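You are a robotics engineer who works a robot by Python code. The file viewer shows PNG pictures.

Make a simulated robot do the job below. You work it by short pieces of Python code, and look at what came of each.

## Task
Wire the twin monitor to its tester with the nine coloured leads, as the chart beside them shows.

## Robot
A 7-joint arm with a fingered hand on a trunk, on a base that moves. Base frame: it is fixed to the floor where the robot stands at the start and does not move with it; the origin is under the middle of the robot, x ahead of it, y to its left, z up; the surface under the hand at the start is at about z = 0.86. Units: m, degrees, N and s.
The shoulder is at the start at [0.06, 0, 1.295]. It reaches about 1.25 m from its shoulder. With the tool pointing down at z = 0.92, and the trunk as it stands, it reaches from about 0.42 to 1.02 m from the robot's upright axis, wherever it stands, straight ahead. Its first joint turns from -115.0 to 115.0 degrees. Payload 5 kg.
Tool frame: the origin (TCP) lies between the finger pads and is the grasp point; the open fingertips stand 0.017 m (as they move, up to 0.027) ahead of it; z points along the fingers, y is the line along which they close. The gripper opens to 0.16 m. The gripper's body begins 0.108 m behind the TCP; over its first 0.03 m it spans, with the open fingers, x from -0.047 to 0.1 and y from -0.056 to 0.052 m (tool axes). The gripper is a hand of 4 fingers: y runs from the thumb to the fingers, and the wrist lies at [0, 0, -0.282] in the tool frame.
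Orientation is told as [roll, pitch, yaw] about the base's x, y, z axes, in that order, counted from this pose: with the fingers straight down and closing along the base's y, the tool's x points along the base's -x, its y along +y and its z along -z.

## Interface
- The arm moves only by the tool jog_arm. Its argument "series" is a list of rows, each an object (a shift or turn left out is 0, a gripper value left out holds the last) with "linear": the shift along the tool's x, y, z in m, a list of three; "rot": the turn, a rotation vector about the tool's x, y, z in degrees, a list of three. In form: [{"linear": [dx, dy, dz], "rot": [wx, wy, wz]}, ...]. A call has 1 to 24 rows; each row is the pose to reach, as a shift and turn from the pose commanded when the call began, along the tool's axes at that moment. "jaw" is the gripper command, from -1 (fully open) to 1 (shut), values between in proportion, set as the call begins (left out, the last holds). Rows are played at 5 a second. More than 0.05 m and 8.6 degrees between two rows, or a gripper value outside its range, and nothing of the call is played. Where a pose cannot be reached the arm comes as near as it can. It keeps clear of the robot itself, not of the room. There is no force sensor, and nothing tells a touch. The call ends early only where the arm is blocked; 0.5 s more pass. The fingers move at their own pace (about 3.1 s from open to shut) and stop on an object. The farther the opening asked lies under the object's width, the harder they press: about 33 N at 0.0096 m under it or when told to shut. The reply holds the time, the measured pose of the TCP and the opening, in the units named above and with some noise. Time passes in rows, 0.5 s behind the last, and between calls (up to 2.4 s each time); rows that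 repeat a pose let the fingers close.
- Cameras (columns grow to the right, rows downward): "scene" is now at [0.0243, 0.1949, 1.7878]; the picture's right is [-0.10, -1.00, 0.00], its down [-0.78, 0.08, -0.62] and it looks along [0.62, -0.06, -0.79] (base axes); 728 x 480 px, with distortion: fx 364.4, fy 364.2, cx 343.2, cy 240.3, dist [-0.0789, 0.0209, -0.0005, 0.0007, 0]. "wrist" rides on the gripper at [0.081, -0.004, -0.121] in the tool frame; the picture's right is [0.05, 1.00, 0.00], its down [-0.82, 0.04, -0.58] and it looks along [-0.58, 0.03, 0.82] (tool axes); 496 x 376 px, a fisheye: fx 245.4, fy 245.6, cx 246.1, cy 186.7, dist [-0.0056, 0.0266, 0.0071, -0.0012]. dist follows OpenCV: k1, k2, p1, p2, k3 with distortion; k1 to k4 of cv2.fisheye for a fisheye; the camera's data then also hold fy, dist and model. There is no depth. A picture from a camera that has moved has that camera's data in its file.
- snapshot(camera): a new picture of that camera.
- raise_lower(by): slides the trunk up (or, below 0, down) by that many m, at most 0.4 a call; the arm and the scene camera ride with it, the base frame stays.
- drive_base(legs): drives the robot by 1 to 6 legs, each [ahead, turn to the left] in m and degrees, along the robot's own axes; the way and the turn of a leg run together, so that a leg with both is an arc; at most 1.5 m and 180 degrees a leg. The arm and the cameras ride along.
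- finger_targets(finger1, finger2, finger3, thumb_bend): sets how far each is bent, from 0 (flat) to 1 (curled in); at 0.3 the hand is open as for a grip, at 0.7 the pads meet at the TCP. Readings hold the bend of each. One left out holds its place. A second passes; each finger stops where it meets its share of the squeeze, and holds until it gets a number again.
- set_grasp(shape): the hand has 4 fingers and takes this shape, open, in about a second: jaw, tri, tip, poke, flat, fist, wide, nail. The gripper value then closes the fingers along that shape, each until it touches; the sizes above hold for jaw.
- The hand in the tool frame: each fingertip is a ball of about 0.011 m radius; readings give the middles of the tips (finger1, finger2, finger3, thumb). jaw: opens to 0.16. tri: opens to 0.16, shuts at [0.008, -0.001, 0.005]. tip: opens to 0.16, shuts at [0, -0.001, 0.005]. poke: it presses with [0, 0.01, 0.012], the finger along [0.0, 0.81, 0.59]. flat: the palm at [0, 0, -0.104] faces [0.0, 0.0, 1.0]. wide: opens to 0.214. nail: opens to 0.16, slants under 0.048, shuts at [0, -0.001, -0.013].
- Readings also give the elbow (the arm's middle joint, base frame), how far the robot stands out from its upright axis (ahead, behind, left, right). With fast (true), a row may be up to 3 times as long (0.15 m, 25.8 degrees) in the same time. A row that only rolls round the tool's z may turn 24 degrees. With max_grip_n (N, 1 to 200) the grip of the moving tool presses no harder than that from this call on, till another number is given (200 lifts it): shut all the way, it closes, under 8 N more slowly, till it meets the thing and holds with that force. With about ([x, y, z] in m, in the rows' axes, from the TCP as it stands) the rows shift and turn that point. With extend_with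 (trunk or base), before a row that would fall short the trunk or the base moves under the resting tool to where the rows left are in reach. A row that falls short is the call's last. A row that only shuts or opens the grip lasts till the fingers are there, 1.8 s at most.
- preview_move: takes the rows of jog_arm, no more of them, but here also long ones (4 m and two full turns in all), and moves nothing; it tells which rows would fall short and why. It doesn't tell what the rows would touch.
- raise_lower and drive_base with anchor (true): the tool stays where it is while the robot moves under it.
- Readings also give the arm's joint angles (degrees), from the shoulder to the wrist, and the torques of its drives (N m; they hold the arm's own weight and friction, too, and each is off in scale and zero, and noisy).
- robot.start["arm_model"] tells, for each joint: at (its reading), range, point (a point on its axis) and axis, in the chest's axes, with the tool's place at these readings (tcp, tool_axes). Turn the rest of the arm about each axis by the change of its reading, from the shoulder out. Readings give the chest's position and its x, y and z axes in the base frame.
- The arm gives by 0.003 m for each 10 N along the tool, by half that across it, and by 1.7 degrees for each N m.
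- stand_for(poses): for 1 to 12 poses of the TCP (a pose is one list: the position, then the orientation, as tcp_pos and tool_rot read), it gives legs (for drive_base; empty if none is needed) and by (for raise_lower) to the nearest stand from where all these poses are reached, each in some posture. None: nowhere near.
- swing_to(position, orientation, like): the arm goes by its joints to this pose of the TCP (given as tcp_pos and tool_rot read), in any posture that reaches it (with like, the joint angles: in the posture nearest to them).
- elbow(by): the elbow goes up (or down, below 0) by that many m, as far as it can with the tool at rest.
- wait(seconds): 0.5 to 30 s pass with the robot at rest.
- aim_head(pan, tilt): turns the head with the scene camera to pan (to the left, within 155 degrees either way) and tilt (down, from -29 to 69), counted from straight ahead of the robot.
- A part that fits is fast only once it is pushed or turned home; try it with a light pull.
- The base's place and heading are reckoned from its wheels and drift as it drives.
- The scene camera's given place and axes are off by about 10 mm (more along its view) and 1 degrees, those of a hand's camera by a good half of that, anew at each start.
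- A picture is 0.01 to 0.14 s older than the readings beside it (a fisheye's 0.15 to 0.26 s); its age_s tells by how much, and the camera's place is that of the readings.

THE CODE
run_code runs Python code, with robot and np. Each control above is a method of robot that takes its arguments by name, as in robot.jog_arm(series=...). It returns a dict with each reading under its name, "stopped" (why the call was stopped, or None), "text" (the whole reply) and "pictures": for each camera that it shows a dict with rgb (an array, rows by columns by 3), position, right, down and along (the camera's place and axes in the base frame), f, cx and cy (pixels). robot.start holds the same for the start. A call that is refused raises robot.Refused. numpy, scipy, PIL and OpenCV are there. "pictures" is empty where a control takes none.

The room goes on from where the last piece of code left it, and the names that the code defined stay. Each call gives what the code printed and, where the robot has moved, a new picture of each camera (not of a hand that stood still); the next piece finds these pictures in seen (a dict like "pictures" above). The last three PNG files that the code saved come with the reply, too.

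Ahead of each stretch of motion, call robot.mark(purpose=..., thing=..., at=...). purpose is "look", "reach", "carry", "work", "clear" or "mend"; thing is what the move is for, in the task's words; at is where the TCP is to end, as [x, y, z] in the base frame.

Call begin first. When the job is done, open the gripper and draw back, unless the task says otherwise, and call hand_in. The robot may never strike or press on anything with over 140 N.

Request:
begin()

```text
The code runs in /workdir/runs/start0.
time_s: 0.0
tcp_pos: [0.5912, -0.3068, 1.23]
tool_rot: [-0.1, 0.1, 0.0]
grip_width: 0.16
shape: jaw
bend: [0.3, 0.3, 0.3, 0.3]
fingertips: [[0.0298, 0.0899, 0.0065], [-0.0004, 0.0901, 0.0067], [-0.0291, 0.0902, 0.0071], [0.0001, -0.0922, 0.0039]]
joint angles: [33.4, 20.6, 4.2, 105.4, -1.9, 54.1, -118.4]
joint torques: [-3.7, -21.88, -2.23, -14.44, -0.18, 0.6, 0.16]
elbow: [0.2421, -0.117, 1.7451]
trunk travel left (down, up): [-0.65, 0.34]
robot x, y, heading: [0.0022, 0.0006, 0.1]
stands out: [0.658, 0.31, 0.35, 0.415]
chest position: [-0.0005, 0.0003, 1.2941]
chest axes: [[1.0, 0.0, -0.0001], [0.0, 1.0, 0.0], [0.0001, 0.0, 1.0]]
head pan, tilt: [-5.6, 51.8]
at 0 s; pictures: scene, wrist
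```

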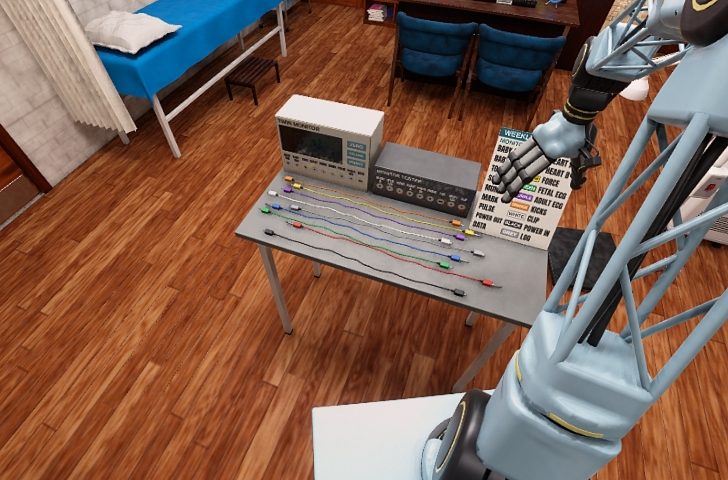

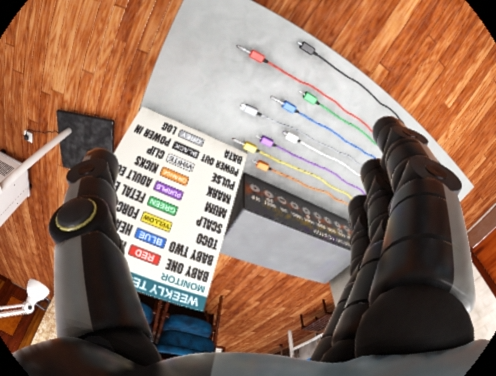

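```python
import numpy as np, cv2, json
from PIL import Image
s=robot.start
for k,v in s.items():
    if k not in('pictures','text'): print(k,v)
for c,p in s['pictures'].items():
    print(c,{k:v for k,v in p.items() if k!='rgb'})
def save(img,name,box=None,sc=1):
    if box: img=img[box[1]:box[3],box[0]:box[2]]
    img=cv2.resize(img,None,fx=sc,fy=sc,interpolation=cv2.INTER_CUBIC)
    Image.fromarray(img).save(name)
save(s['pictures']['scene']['rgb'],'a.png',(230,80,590,330),4)
save(s['pictures']['wrist']['rgb'][::-1,::-1].copy(),'b.png',None,3)
print([m for m in dir(robot) if not m.startswith('_')])
```

```text
stopped None
time_s 0.0
tcp_pos [0.5912, -0.3068, 1.23]
tool_rot [-0.1, 0.1, 0.0]
grip_width 0.16
shape jaw
bend [0.3, 0.3, 0.3, 0.3]
fingertips [[0.0298, 0.0899, 0.0065], [-0.0004, 0.0901, 0.0067], [-0.0291, 0.0902, 0.0071], [0.0001, -0.0922, 0.0039]]
joint angles [33.4, 20.6, 4.2, 105.4, -1.9, 54.1, -118.4]
joint torques [-3.7, -21.88, -2.23, -14.44, -0.18, 0.6, 0.16]
elbow [0.2421, -0.117, 1.7451]
trunk travel left (down, up) [-0.65, 0.34]
robot x, y, heading [0.0022, 0.0006, 0.1]
stands out [0.658, 0.31, 0.35, 0.415]
chest position [-0.0005, 0.0003, 1.2941]
chest axes [[1.0, 0.0, -0.0001], [0.0, 1.0, 0.0], [0.0001, 0.0, 1.0]]
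head pan, tilt [-5.6, 51.8]
arm_model {'at': [33.41, 20.56, 4.18, 105.41, -1.86, 54.09, -118.4], 'range': [[-112.0, 112.0], [-18.0, 155.0], [-147.0, 147.0], [2.0, 147.0], [-164.0, 164.0], [-115.0, 115.0], [-172.0, 172.0]], 'point': [[0.0599, 0.0, -0.0999], [0.0599, 0.0001, 0.0001], [0.1038, -0.0289, 0.1403], [0.2416, -0.1161, 0.4524], [0.3683, -0.1862, 0.4009], [0.5915, -0.3071, 0.2171], [0.5915, -0.3071, 0.1471]], 'axis': [[0.0001, 0.0, -1.0], [0.5506, 0.8347, 0.0], [0.2931, -0.1933, 0.9363], [0.4923, 0.8701, 0.0256], [0.7123, -0.3857, -0.5864], [0.4758, 0.8796, -0.0007], [-0.0002, -0.0007, -1.0]], 'slides': [False, False, False, False, False, False, False], 'tcp': [0.5914, -0.3072, -0.0646], 'tool_axes': [[-1.0, 0.0001, 0.0002], [0.0001, 1.0, -0.0007], [-0.0002, -0.0007, -1.0]]}
scene {'position': array([0.0243, 0.1949, 1.7878]), 'right': array([-0.0969, -0.9953,  0.    ]), 'down': array([-0.7822,  0.0762, -0.6184]), 'along': array([ 0.6155, -0.0599, -0.7859]), 'f': 364.4, 'cx': 343.2, 'cy': 240.3, 'fy': 364.2, 'dist': array([-0.0789,  0.0209, -0.0005,  0.0007,  0.    ]), 'model': 'radial', 'age_s': 0.036}
wrist {'position': array([ 0.5121, -0.3108,  1.35  ]), 'right': array([-0.0508,  0.9987, -0.0012]), 'down': array([0.815 , 0.0421, 0.578 ]), 'along': array([ 0.5773,  0.0283, -0.8161]), 'f': 245.4, 'cx': 246.1, 'cy': 186.7, 'fy': 245.6, 'dist': array([-0.0056,  0.0266,  0.0071, -0.0012]), 'model': 'fisheye', 'age_s': 0.192}
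['Refused', 'start']
at 0 s; pictures: a.png, b.png
```

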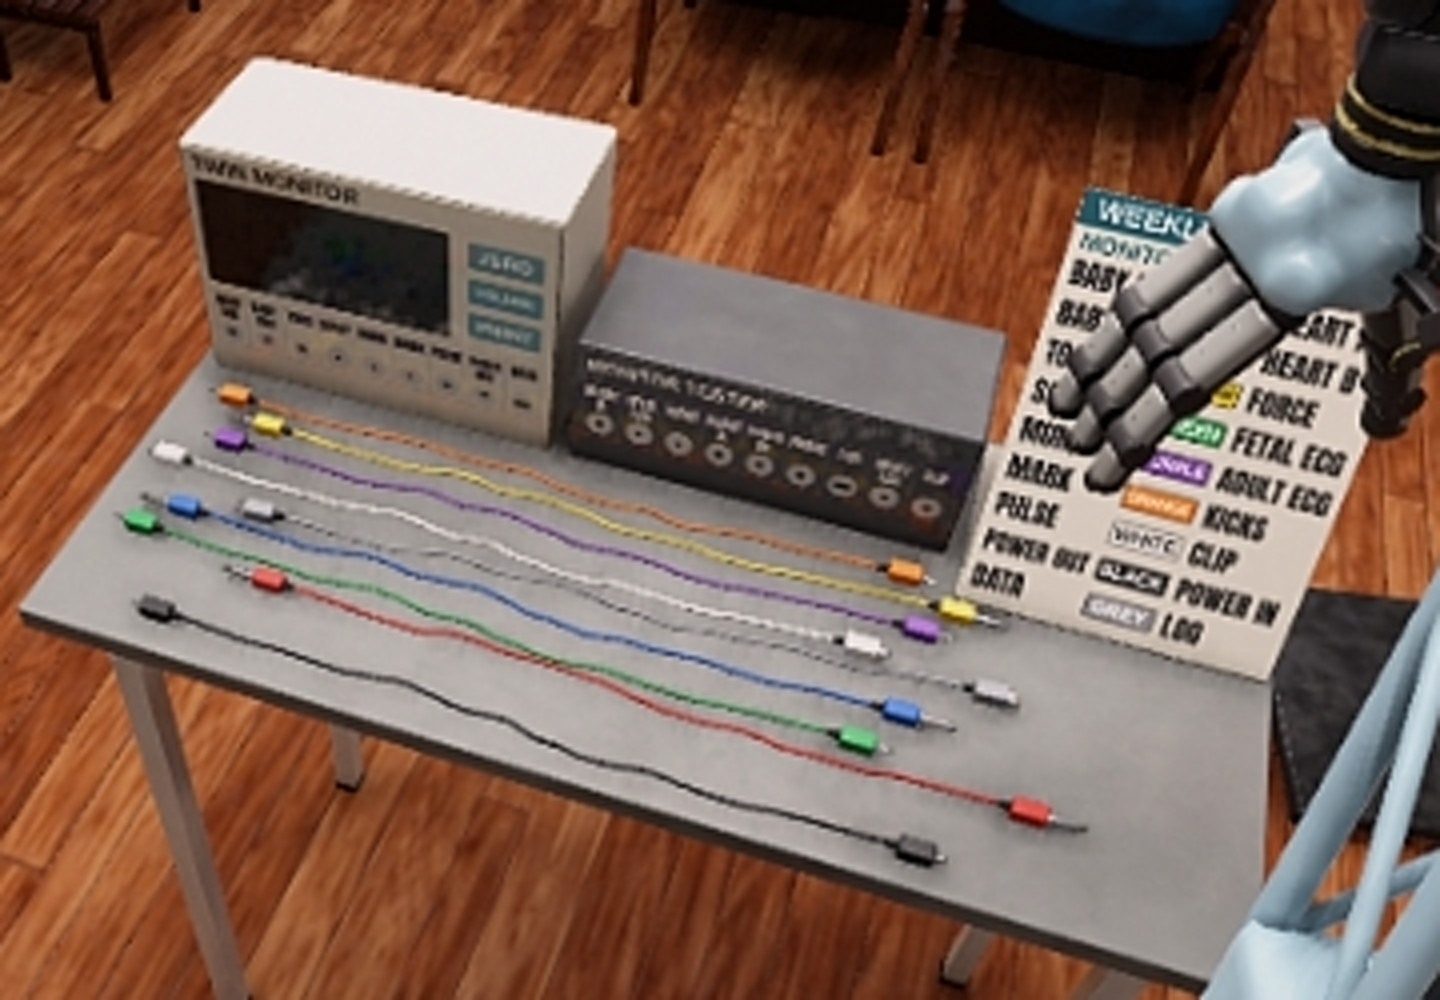

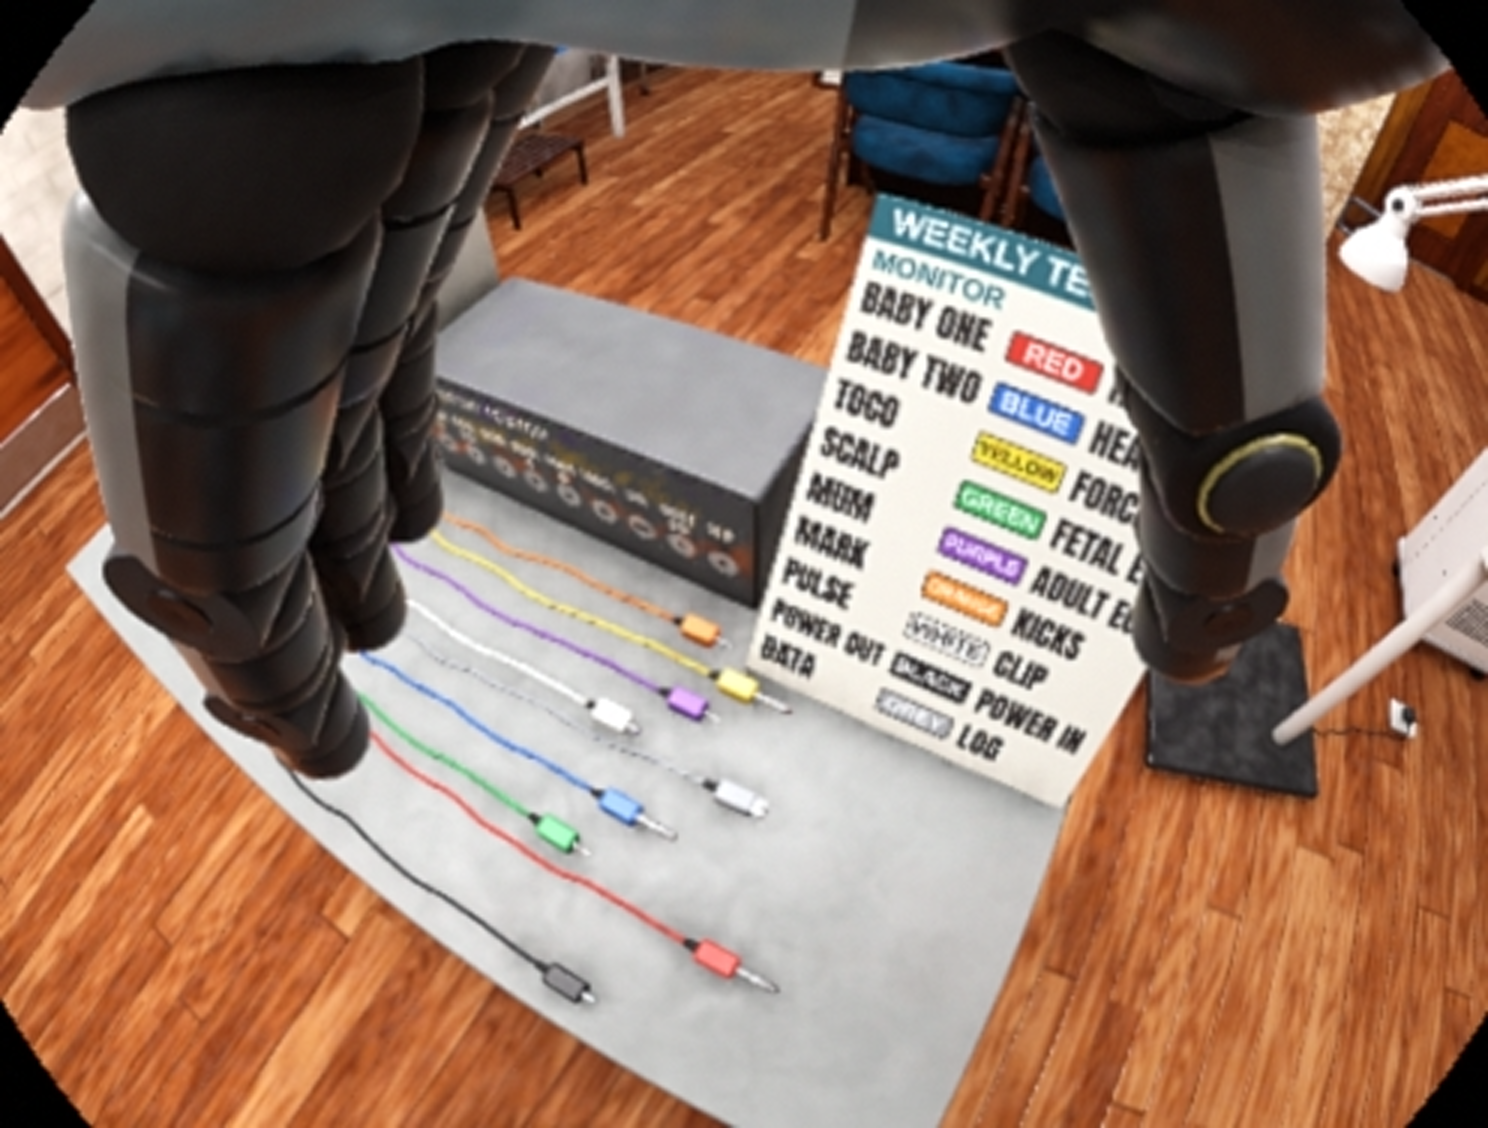

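```python
from scipy.spatial.transform import Rotation as Rot
from scipy.optimize import least_squares
np.set_printoptions(precision=4,suppress=True,linewidth=160)
R0=np.diag([-1.,1,-1])
def rpy2R(r): return Rot.from_euler('xyz',r,degrees=True).as_matrix()@R0
def R2rpy(R): return Rot.from_matrix(R@R0.T).as_euler('xyz',degrees=True)
def camR(p): 
    R=np.stack([p['right'],p['down'],p['along']],1)
    u,_,v=np.linalg.svd(R); return u@v
def Kof(p): return np.array([[p['f'],0,p['cx']],[0,p['fy'],p['cy']],[0,0,1.]])
def projc(p,Xc):
    Xc=np.atleast_2d(Xc); d=p['dist']
    if p['model']=='fisheye':
        r=np.hypot(Xc[:,0],Xc[:,1]); th=np.arctan2(r,Xc[:,2]); t2=th*th
        td=th*(1+d[0]*t2+d[1]*t2**2+d[2]*t2**3+d[3]*t2**4); k=td/np.maximum(r,1e-12)
        x,y=Xc[:,0]*k,Xc[:,1]*k
    else:
        a,b=Xc[:,0]/Xc[:,2],Xc[:,1]/Xc[:,2]; r2=a*a+b*b
        k=1+d[0]*r2+d[1]*r2**2+d[4]*r2**3
        x=a*k+2*d[2]*a*b+d[3]*(r2+2*a*a); y=b*k+d[2]*(r2+2*b*b)+2*d[3]*a*b
    return np.stack([p['f']*x+p['cx'],p['fy']*y+p['cy']],1)
def proj(p,X): return projc(p,(np.atleast_2d(X)-p['position'])@camR(p))
def rayc(p,uv):
    uv=np.atleast_2d(np.array(uv,float)); d=p['dist']
    if p['model']=='fisheye':
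        x=(uv[:,0]-p['cx'])/p['f']; y=(uv[:,1]-p['cy'])/p['fy']; td=np.hypot(x,y); th=td.copy()
        for i in range(20):
            t2=th*th; th=td/(1+d[0]*t2+d[1]*t2**2+d[2]*t2**3+d[3]*t2**4)
        k=np.sin(th)/np.maximum(td,1e-12); return np.stack([x*k,y*k,np.cos(th)],1)
    n=cv2.undistortPointsIter(uv.reshape(-1,1,2),Kof(p),np.array(d),None,None,(3,50,1e-10)).reshape(-1,2)
    v=np.c_[n,np.ones(len(n))]; return v/np.linalg.norm(v,axis=1)[:,None]
def ray(p,uv): return rayc(p,uv)@camR(p).T
def onplane(p,uv,n,d):
    r=ray(p,uv); n=np.array(n,float); t=(d-p['position']@n)/(r@n); return p['position']+r*t[:,None]
def onz(p,uv,z): return onplane(p,uv,[0,0,1],z)
def tri(obs):
    A=np.zeros((3,3));b=np.zeros(3)
    for p,uv in obs:
        r=ray(p,uv)[0];M=np.eye(3)-np.outer(r,r);A+=M;b+=M@p['position']
    X=np.linalg.solve(A,b); return X,[proj(p,X)[0]-uv for p,uv in obs]
def snap(cam,n=4):
    ims=[];ps=[]
    for i in range(n):
        r=robot.snapshot(camera=cam); p=r['pictures'][cam]; ims.append(p['rgb'].astype(float)); ps.append(p)
    q=dict(p); q['rgb']=np.clip(np.mean(ims,0)+.5,0,255).astype(np.uint8)
    for k in('position','right','down','along'): q[k]=np.mean([x[k] for x in ps],0)
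    q['all']=ps; q['r']=r
    return q
S0=snap('scene',4); W0=snap('wrist',4)
print(S0['r']['text'])
for p in W0['all']: print(p['position'],p['along'])
def zoom(p,name,box,sc,pts=None,grid=10,gam=1):
    img=p['rgb'] if isinstance(p,dict) else p
    x0,y0,x1,y1=box
    im=img[y0:y1,x0:x1]
    if gam!=1: im=(255*(im/255.)**gam).astype(np.uint8)
    im=cv2.resize(im,None,fx=sc,fy=sc,interpolation=cv2.INTER_CUBIC).copy()
    if grid:
        for x in range((x0+grid-1)//grid*grid,x1,grid):
            u=int((x-x0+.5)*sc); cv2.line(im,(u,0),(u,8),(0,255,255),1); 
            if (x//grid)%2==0: cv2.putText(im,str(x),(u-12,20),0,.4,(0,255,255),1)
        for y in range((y0+grid-1)//grid*grid,y1,grid):
            v=int((y-y0+.5)*sc); cv2.line(im,(0,v),(8,v),(0,255,255),1)
            if (y//grid)%2==0: cv2.putText(im,str(y),(10,v+4),0,.4,(0,255,255),1)
    if pts is not None:
        for u,v in np.atleast_2d(pts):
            cv2.drawMarker(im,(int(round((u-x0+.5)*sc-.5)),int(round((v-y0+.5)*sc-.5))),(255,0,255),cv2.MARKER_CROSS,7,1)
    if name: Image.fromarray(im).save(name)
    return im
zoom(S0,'a.png',(270,130,490,230),7)
zoom(S0,'b.png',(480,120,590,260),7)
```

```text
taken
[ 0.5121 -0.3108  1.35  ] [ 0.5773  0.0283 -0.8161]
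[ 0.5121 -0.3108  1.35  ] [ 0.5773  0.0283 -0.8161]
[ 0.5121 -0.3108  1.35  ] [ 0.5773  0.0283 -0.8161]
[ 0.5121 -0.3108  1.35  ] [ 0.5773  0.0283 -0.8161]
at 0 s; pictures: a.png, b.png
```

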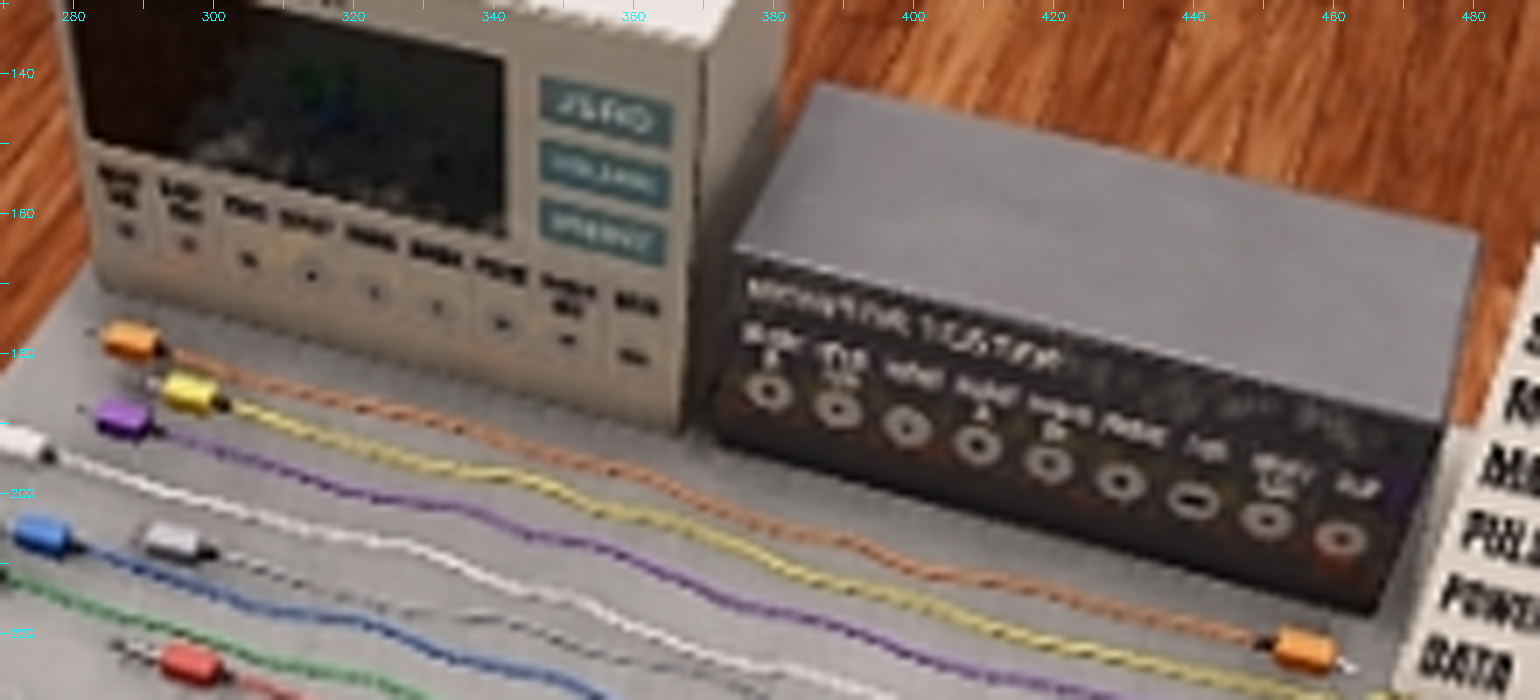

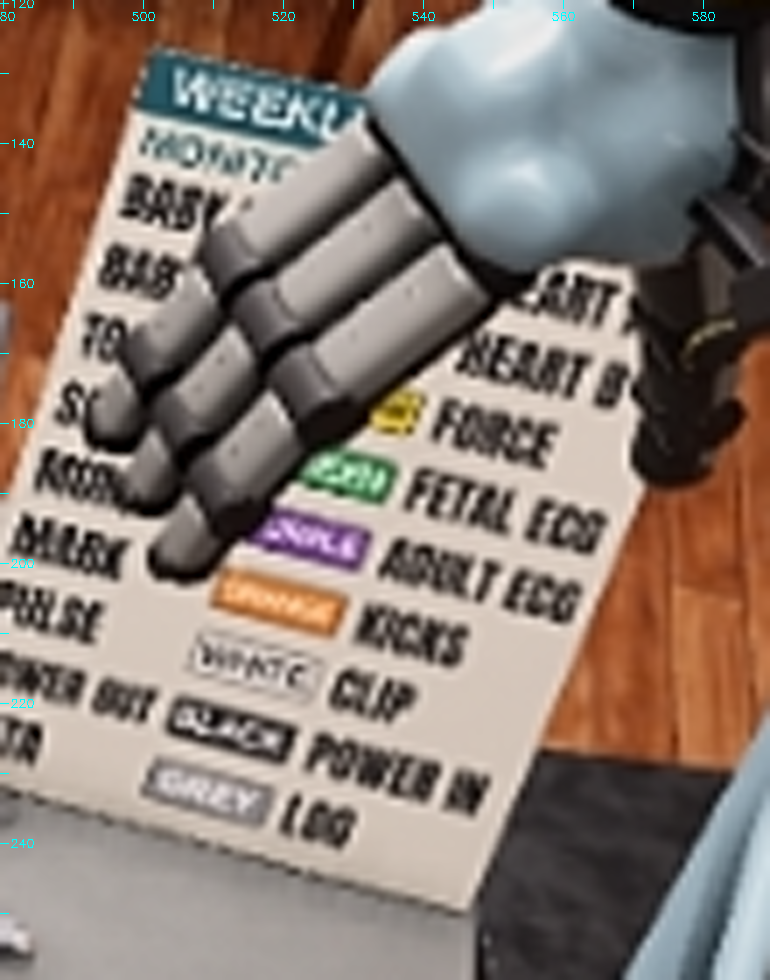

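```python
zoom(S0,'a.png',(400,190,540,310),9)
zoom(S0,'b.png',(225,160,335,250),11)
zoom(W0,'c.png',(215,25,375,225),6)
```

```text
at 0 s; pictures: a.png, b.png, c.png
```

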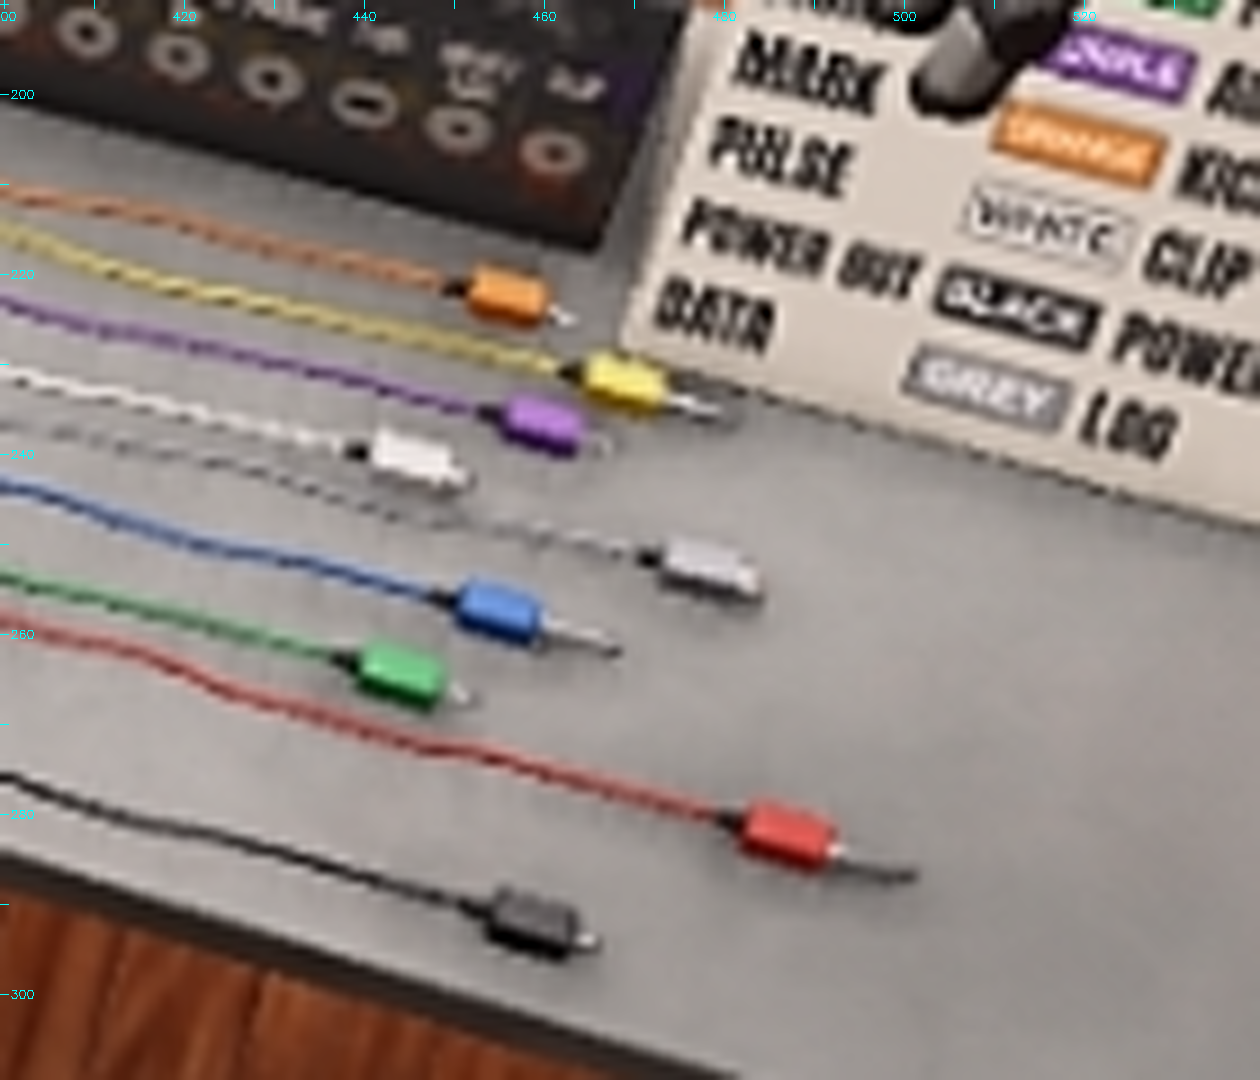

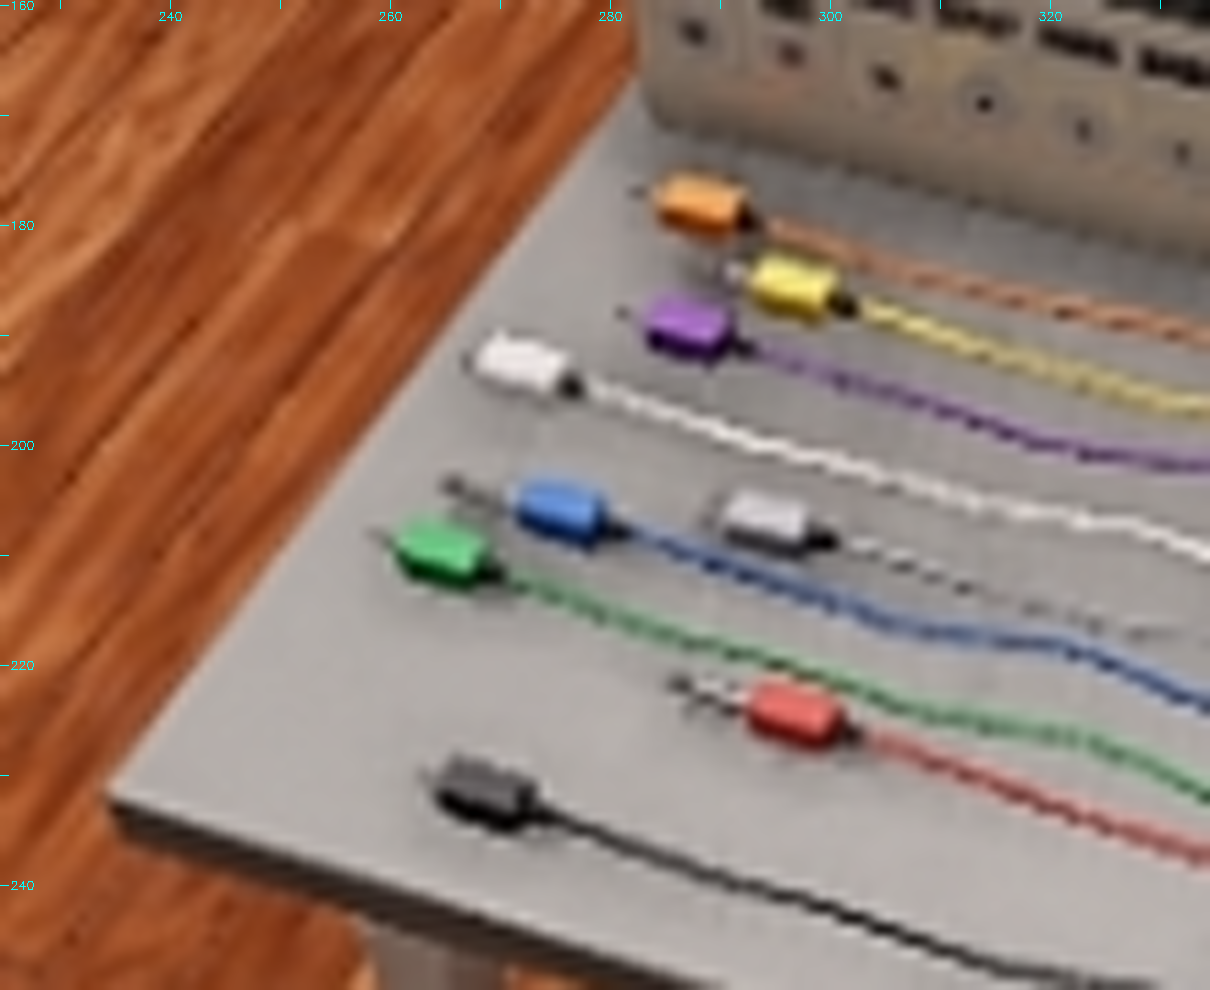

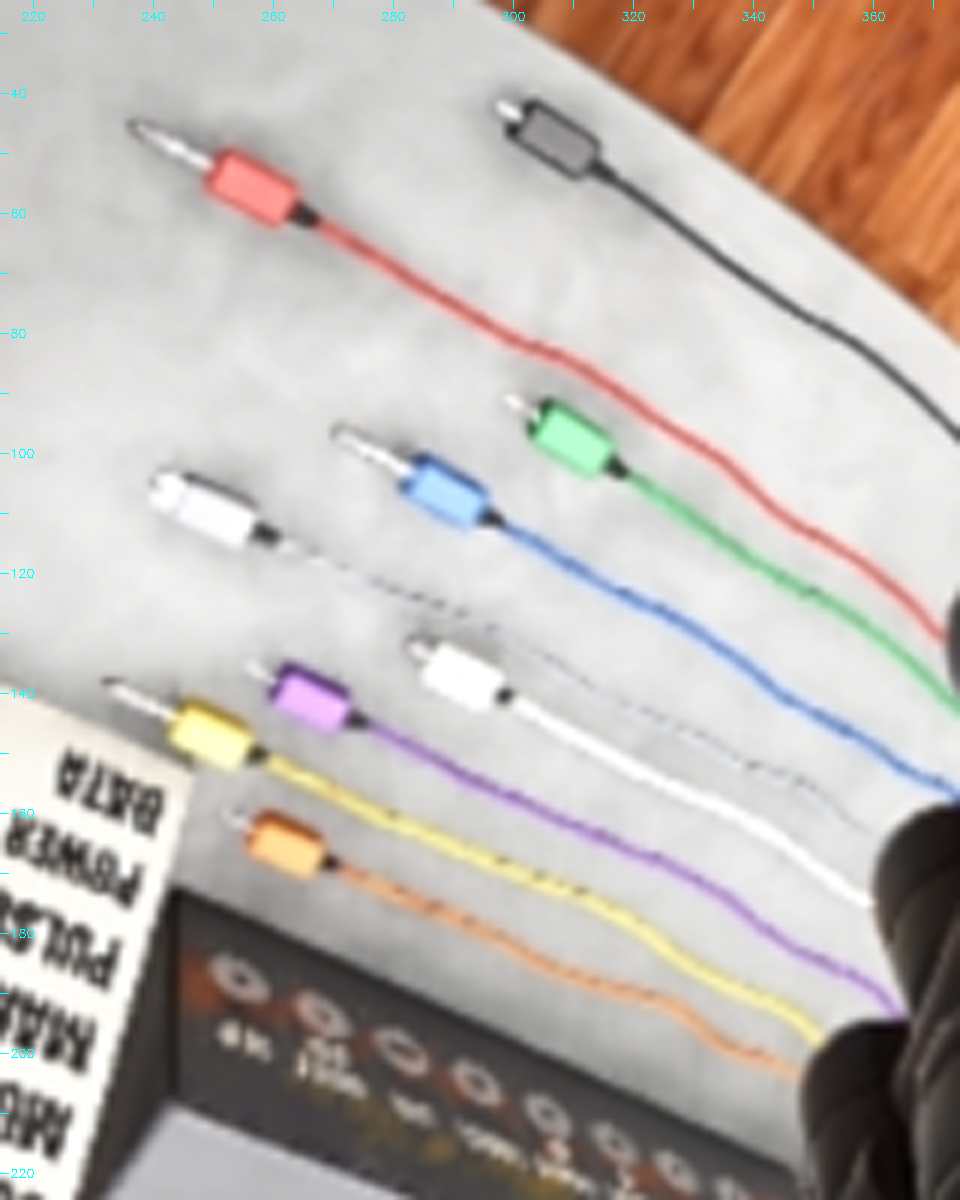

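```python
def zz(box,sc): return lambda u,v:(box[0]+(u+.5)/sc-.5,box[1]+(v+.5)/sc-.5)
a=zz((400,190),9); b=zz((225,160),11); c=zz((215,25),6)
Rs={'orange':a(508,296),'yellow':a(624,381),'purple':a(543,426),'white':a(408,458),'grey':a(697,567),'blue':a(498,611),'green':a(401,676),'red':a(787,836),'black':a(532,922)}
Rw={'orange':c(286,845),'yellow':c(211,734),'purple':c(311,699),'white':c(460,678),'grey':c(215,514),'blue':c(445,491),'green':c(572,437),'red':c(252,188),'black':c(552,140)}
Ls={'orange':b(701,205),'yellow':b(793,288),'purple':b(689,330),'white':b(522,366),'grey':b(768,522),'blue':b(560,513),'green':b(441,554),'red':b(795,715),'black':b(485,794)}
for k in Rs:
    X,e=tri([(S0,Rs[k]),(W0,Rw[k])]); print(k,X,np.round(e,1).ravel(),onz(S0,Rs[k],.867)[0],onz(W0,Rw[k],.867)[0],'L',onz(S0,Ls[k],.867)[0])
d=zz((270,130),7)
print('tester BR',tri([(S0,a(598,250)),(W0,c(176,886))]))
print('tester TR',tri([(S0,d(1443,424)),(W0,c(172,1104))]))
print('clip',tri([(S0,a(553,152)),(W0,c(240,979))]))
print('aecg',tri([(S0,a(459,129)),(W0,c(322,1014))]))
print('log',tri([(S0,a(364,103)),(W0,c(401,1049))]))
print('chart',tri([(S0,a(620,342)),(W0,c(193,768))]))
for n,uv in dict(mBL=d(100,291),mBR=d(680,436),tBL=d(716,444),tBR=d(1376,613),tabFL=b(108,795),tabFR=(547,326)).items(): print(n,onz(S0,uv,.86))
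```

```text
orange [ 0.7898 -0.2613  0.8656] [-0.4 -0.9 -0.4 -1.3] [ 0.7848 -0.2609  0.867 ] [ 0.7925 -0.2603  0.867 ] L [1.059  0.3002 0.867 ]
yellow [ 0.7454 -0.2926  0.8646] [-0.5 -0.8 -0.5 -1.2] [ 0.7403 -0.292   0.867 ] [ 0.7473 -0.2915  0.867 ] L [1.0149 0.2696 0.867 ]
purple [ 0.73   -0.2573  0.8621] [-0.5 -0.9 -0.6 -1.4] [ 0.7226 -0.2556  0.867 ] [ 0.7311 -0.2564  0.867 ] L [0.9983 0.3042 0.867 ]
white [ 0.7184 -0.2035  0.8632] [-0.4 -0.6 -0.4 -1. ] [ 0.7129 -0.2023  0.867 ] [ 0.719  -0.2032  0.867 ] L [0.9869 0.3588 0.867 ]
grey [ 0.6644 -0.2959  0.8571] [-0.5 -0.6 -0.6 -1. ] [ 0.6552 -0.2916  0.867 ] [ 0.6635 -0.2949  0.867 ] L [0.9084 0.2793 0.867 ]
blue [ 0.6494 -0.2175  0.8614] [-0.4 -0.5 -0.4 -0.8] [ 0.6438 -0.2156  0.867 ] [ 0.6495 -0.2175  0.867 ] L [0.9189 0.345  0.867 ]
green [ 0.6254 -0.1758  0.8622] [-0.4 -0.5 -0.4 -0.8] [ 0.6205 -0.1745  0.867 ] [ 0.6259 -0.1761  0.867 ] L [0.9049 0.3822 0.867 ]
red [ 0.5512 -0.2903  0.8576] [-0.5 -0.3 -0.5 -0.7] [ 0.5446 -0.2863  0.867 ] [ 0.5517 -0.2896  0.867 ] L [0.827  0.2722 0.867 ]
black [ 0.5261 -0.1945  0.8597] [-0.1 -0.1 -0.1 -0.2] [ 0.5217 -0.1917  0.867 ] [ 0.5263 -0.1959  0.867 ] L [0.8049 0.3653 0.867 ]
tester BR (array([ 0.8094, -0.3024,  0.8662]), [array([-0.4585, -0.9982]), array([-0.4525, -1.5595])])
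tester TR (array([ 0.8118, -0.3018,  0.9926]), [array([-0.2331, -1.091 ]), array([-0.2115, -1.8438])])
clip (array([ 0.8217, -0.2776,  0.9094]), [array([-0.3224, -0.95  ]), array([-0.3091, -1.4976])])
aecg (array([ 0.8361, -0.2457,  0.9096]), [array([-0.2637, -0.9143]), array([-0.2401, -1.4085])])
log (array([ 0.8516, -0.2134,  0.9099]), [array([-0.1891, -0.7684]), array([-0.1626, -1.1553])])
chart (array([ 0.762 , -0.2976,  0.8643]), [array([-0.1458, -0.2413]), array([-0.1531, -0.3928])])
mBL [[1.1086 0.3178 0.86  ]]
mBR [[0.9651 0.0177 0.86  ]]
tBL [[ 0.9575 -0.      0.86  ]]
tBR [[ 0.8108 -0.3067  0.86  ]]
tabFL [[0.8217 0.481  0.86  ]]
tabFR [[ 0.3917 -0.4133  0.86  ]]
at 0 s; pictures: none, as the robot has not moved
```

```python
LOG=[]
def show(r,keys=('stopped','tcp_pos','tool_rot','grip_width','bend','fingertips','joint angles')):
    global last; last=r; LOG.append({k:v for k,v in r.items() if k not in('pictures',)})
    print('; '.join(f'{k}: {r.get(k)}' for k in keys))
robot.mark(purpose='reach',thing='first lead plug (shape the fingers for a pinch)',at=[0.591,-0.307,1.23])
r=robot.set_grasp(shape='tip'); show(r)
r=robot.jog_arm(series=[{'linear':[0,0,0]}],jaw=0.6); show(r); print(r['text'])
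S=snap('scene',2); W=snap('wrist',2)
zoom(S,'a.png',(440,80,640,240),6); zoom(W,'b.png',(0,0,496,376),3,grid=20)
```

```text
stopped: None; tcp_pos: [0.5912, -0.3069, 1.2301]; tool_rot: [-0.1, 0.1, 0.0]; grip_width: 0.16; bend: [0.03, 0.3, 0.03, 0.25]; fingertips: [[0.03, 0.1218, -0.0121], [-0.0004, 0.0901, 0.0067], [-0.0307, 0.1223, -0.0118], [0.0, -0.0929, 0.0037]]; joint angles: [33.4, 20.6, 4.2, 105.4, -1.9, 54.1, -118.4]
stopped: None; tcp_pos: [0.5912, -0.3068, 1.23]; tool_rot: [-0.1, 0.1, 0.0]; grip_width: 0.0296; bend: [0.02, 0.63, 0.02, 0.62]; fingertips: [[0.0298, 0.1233, -0.0147], [0.0004, 0.0238, 0.0061], [-0.0302, 0.1239, -0.0142], [0.0005, -0.0287, 0.0046]]; joint angles: [33.4, 20.6, 4.2, 105.4, -1.9, 54.1, -118.4]
time_s: 4.0
tcp_pos: [0.5912, -0.3068, 1.23]
tool_rot: [-0.1, 0.1, 0.0]
grip_width: 0.0296
shape: tip
bend: [0.02, 0.63, 0.02, 0.62]
fingertips: [[0.0298, 0.1233, -0.0147], [0.0004, 0.0238, 0.0061], [-0.0302, 0.1239, -0.0142], [0.0005, -0.0287, 0.0046]]
joint angles: [33.4, 20.6, 4.2, 105.4, -1.9, 54.1, -118.4]
joint torques: [-3.43, -21.81, -3.67, -13.76, 0.02, 0.86, -0.01]
elbow: [0.2421, -0.117, 1.7451]
joints allow a turn about the tool's z of: [340.0, -60.0]
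trunk travel left (down, up): [-0.65, 0.34]
robot x, y, heading: [0.0022, 0.0006, 0.1]
stands out: [0.658, 0.31, 0.35, 0.389]
chest position: [-0.0005, 0.0004, 1.2941]
chest axes: [[1.0, 0.0, -0.0001], [0.0, 1.0, 0.0], [0.0001, 0.0, 1.0]]
head pan, tilt: [-5.6, 51.8]
at 4 s; pictures: scene, wrist, a.png, b.png
```

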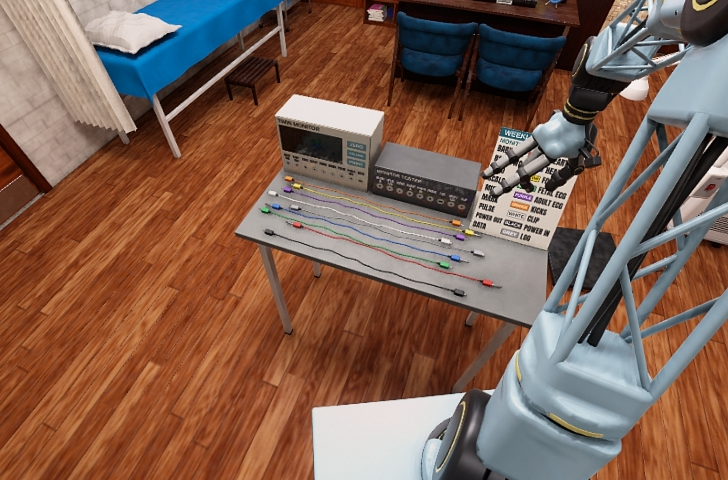

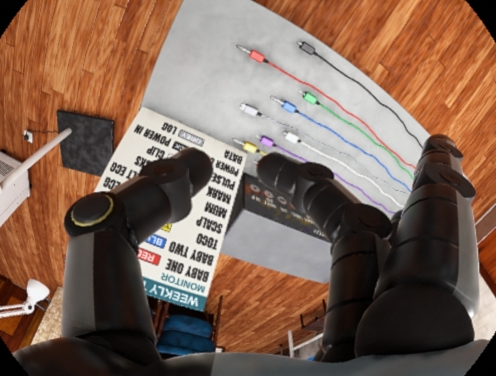

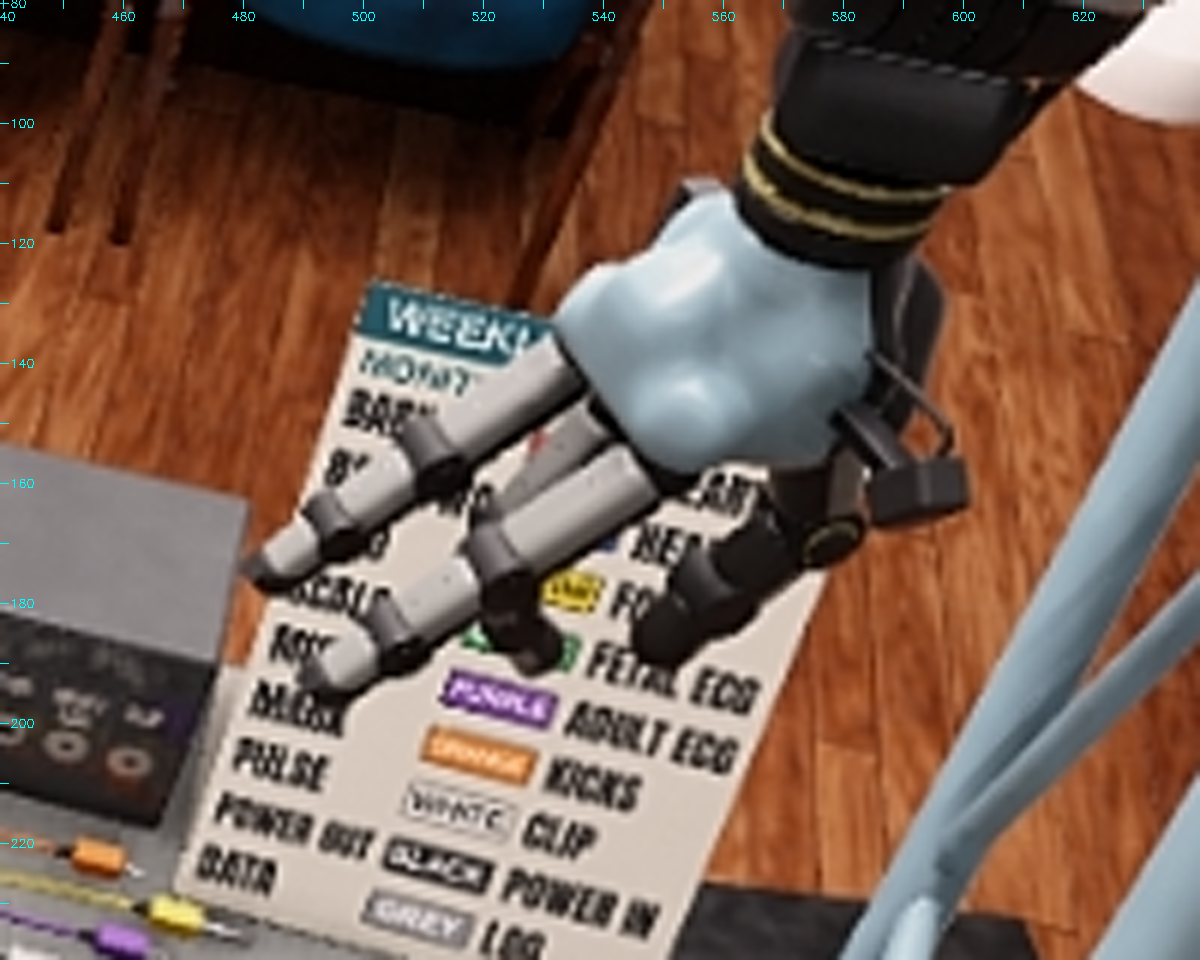

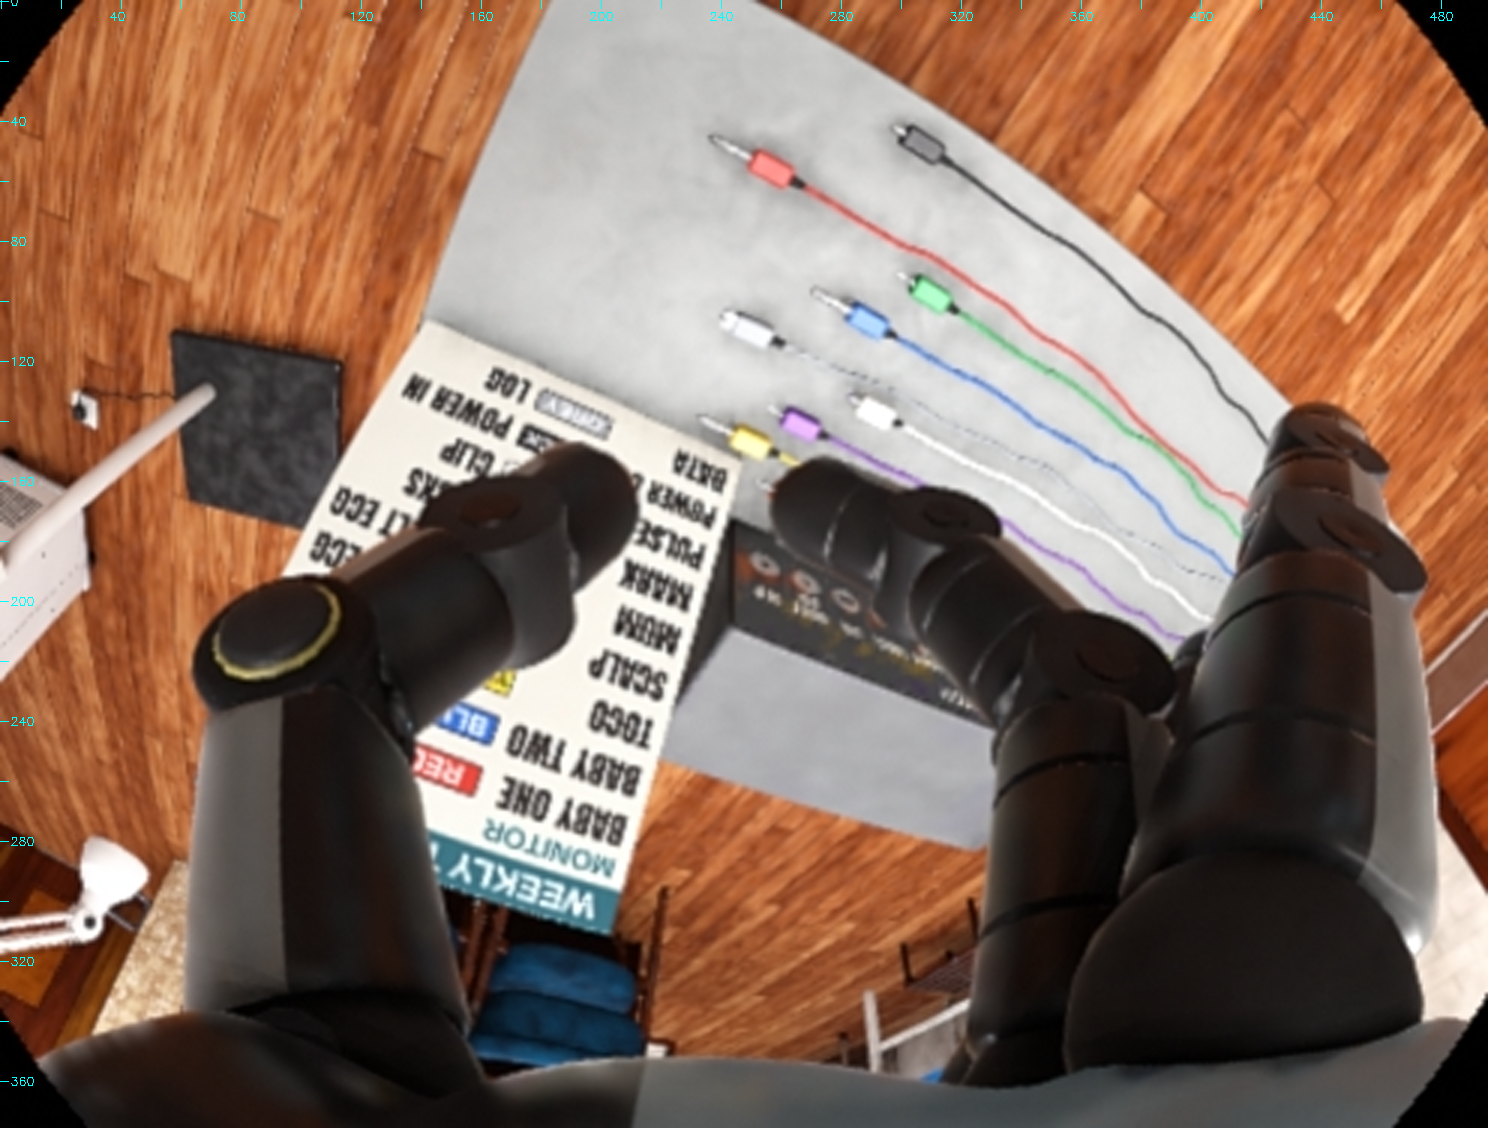

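```python
r=robot.finger_targets(finger1=0,finger3=1); show(r)
S=snap('scene',2); W=snap('wrist',2); print(W['r'].keys())
zoom(S,'a.png',(440,80,640,240),6); zoom(W,'b.png',(0,0,496,376),3,grid=20,gam=.6)
```

```text
stopped: None; tcp_pos: [0.5912, -0.3069, 1.23]; tool_rot: [-0.1, 0.1, 0.0]; grip_width: 0.1426; bend: [0.01, 0.62, 0.4, 0.62]; fingertips: [[0.0298, 0.1233, -0.0147], [0.001, 0.0275, 0.0057], [-0.0295, 0.0667, 0.0141], [-0.0007, -0.0292, 0.0038]]; joint angles: [33.4, 20.6, 4.2, 105.4, -1.9, 54.1, -118.4]
dict_keys(['stopped', 'text', 'taken', 'pictures'])
at 5 s; pictures: scene, wrist, a.png, b.png
```

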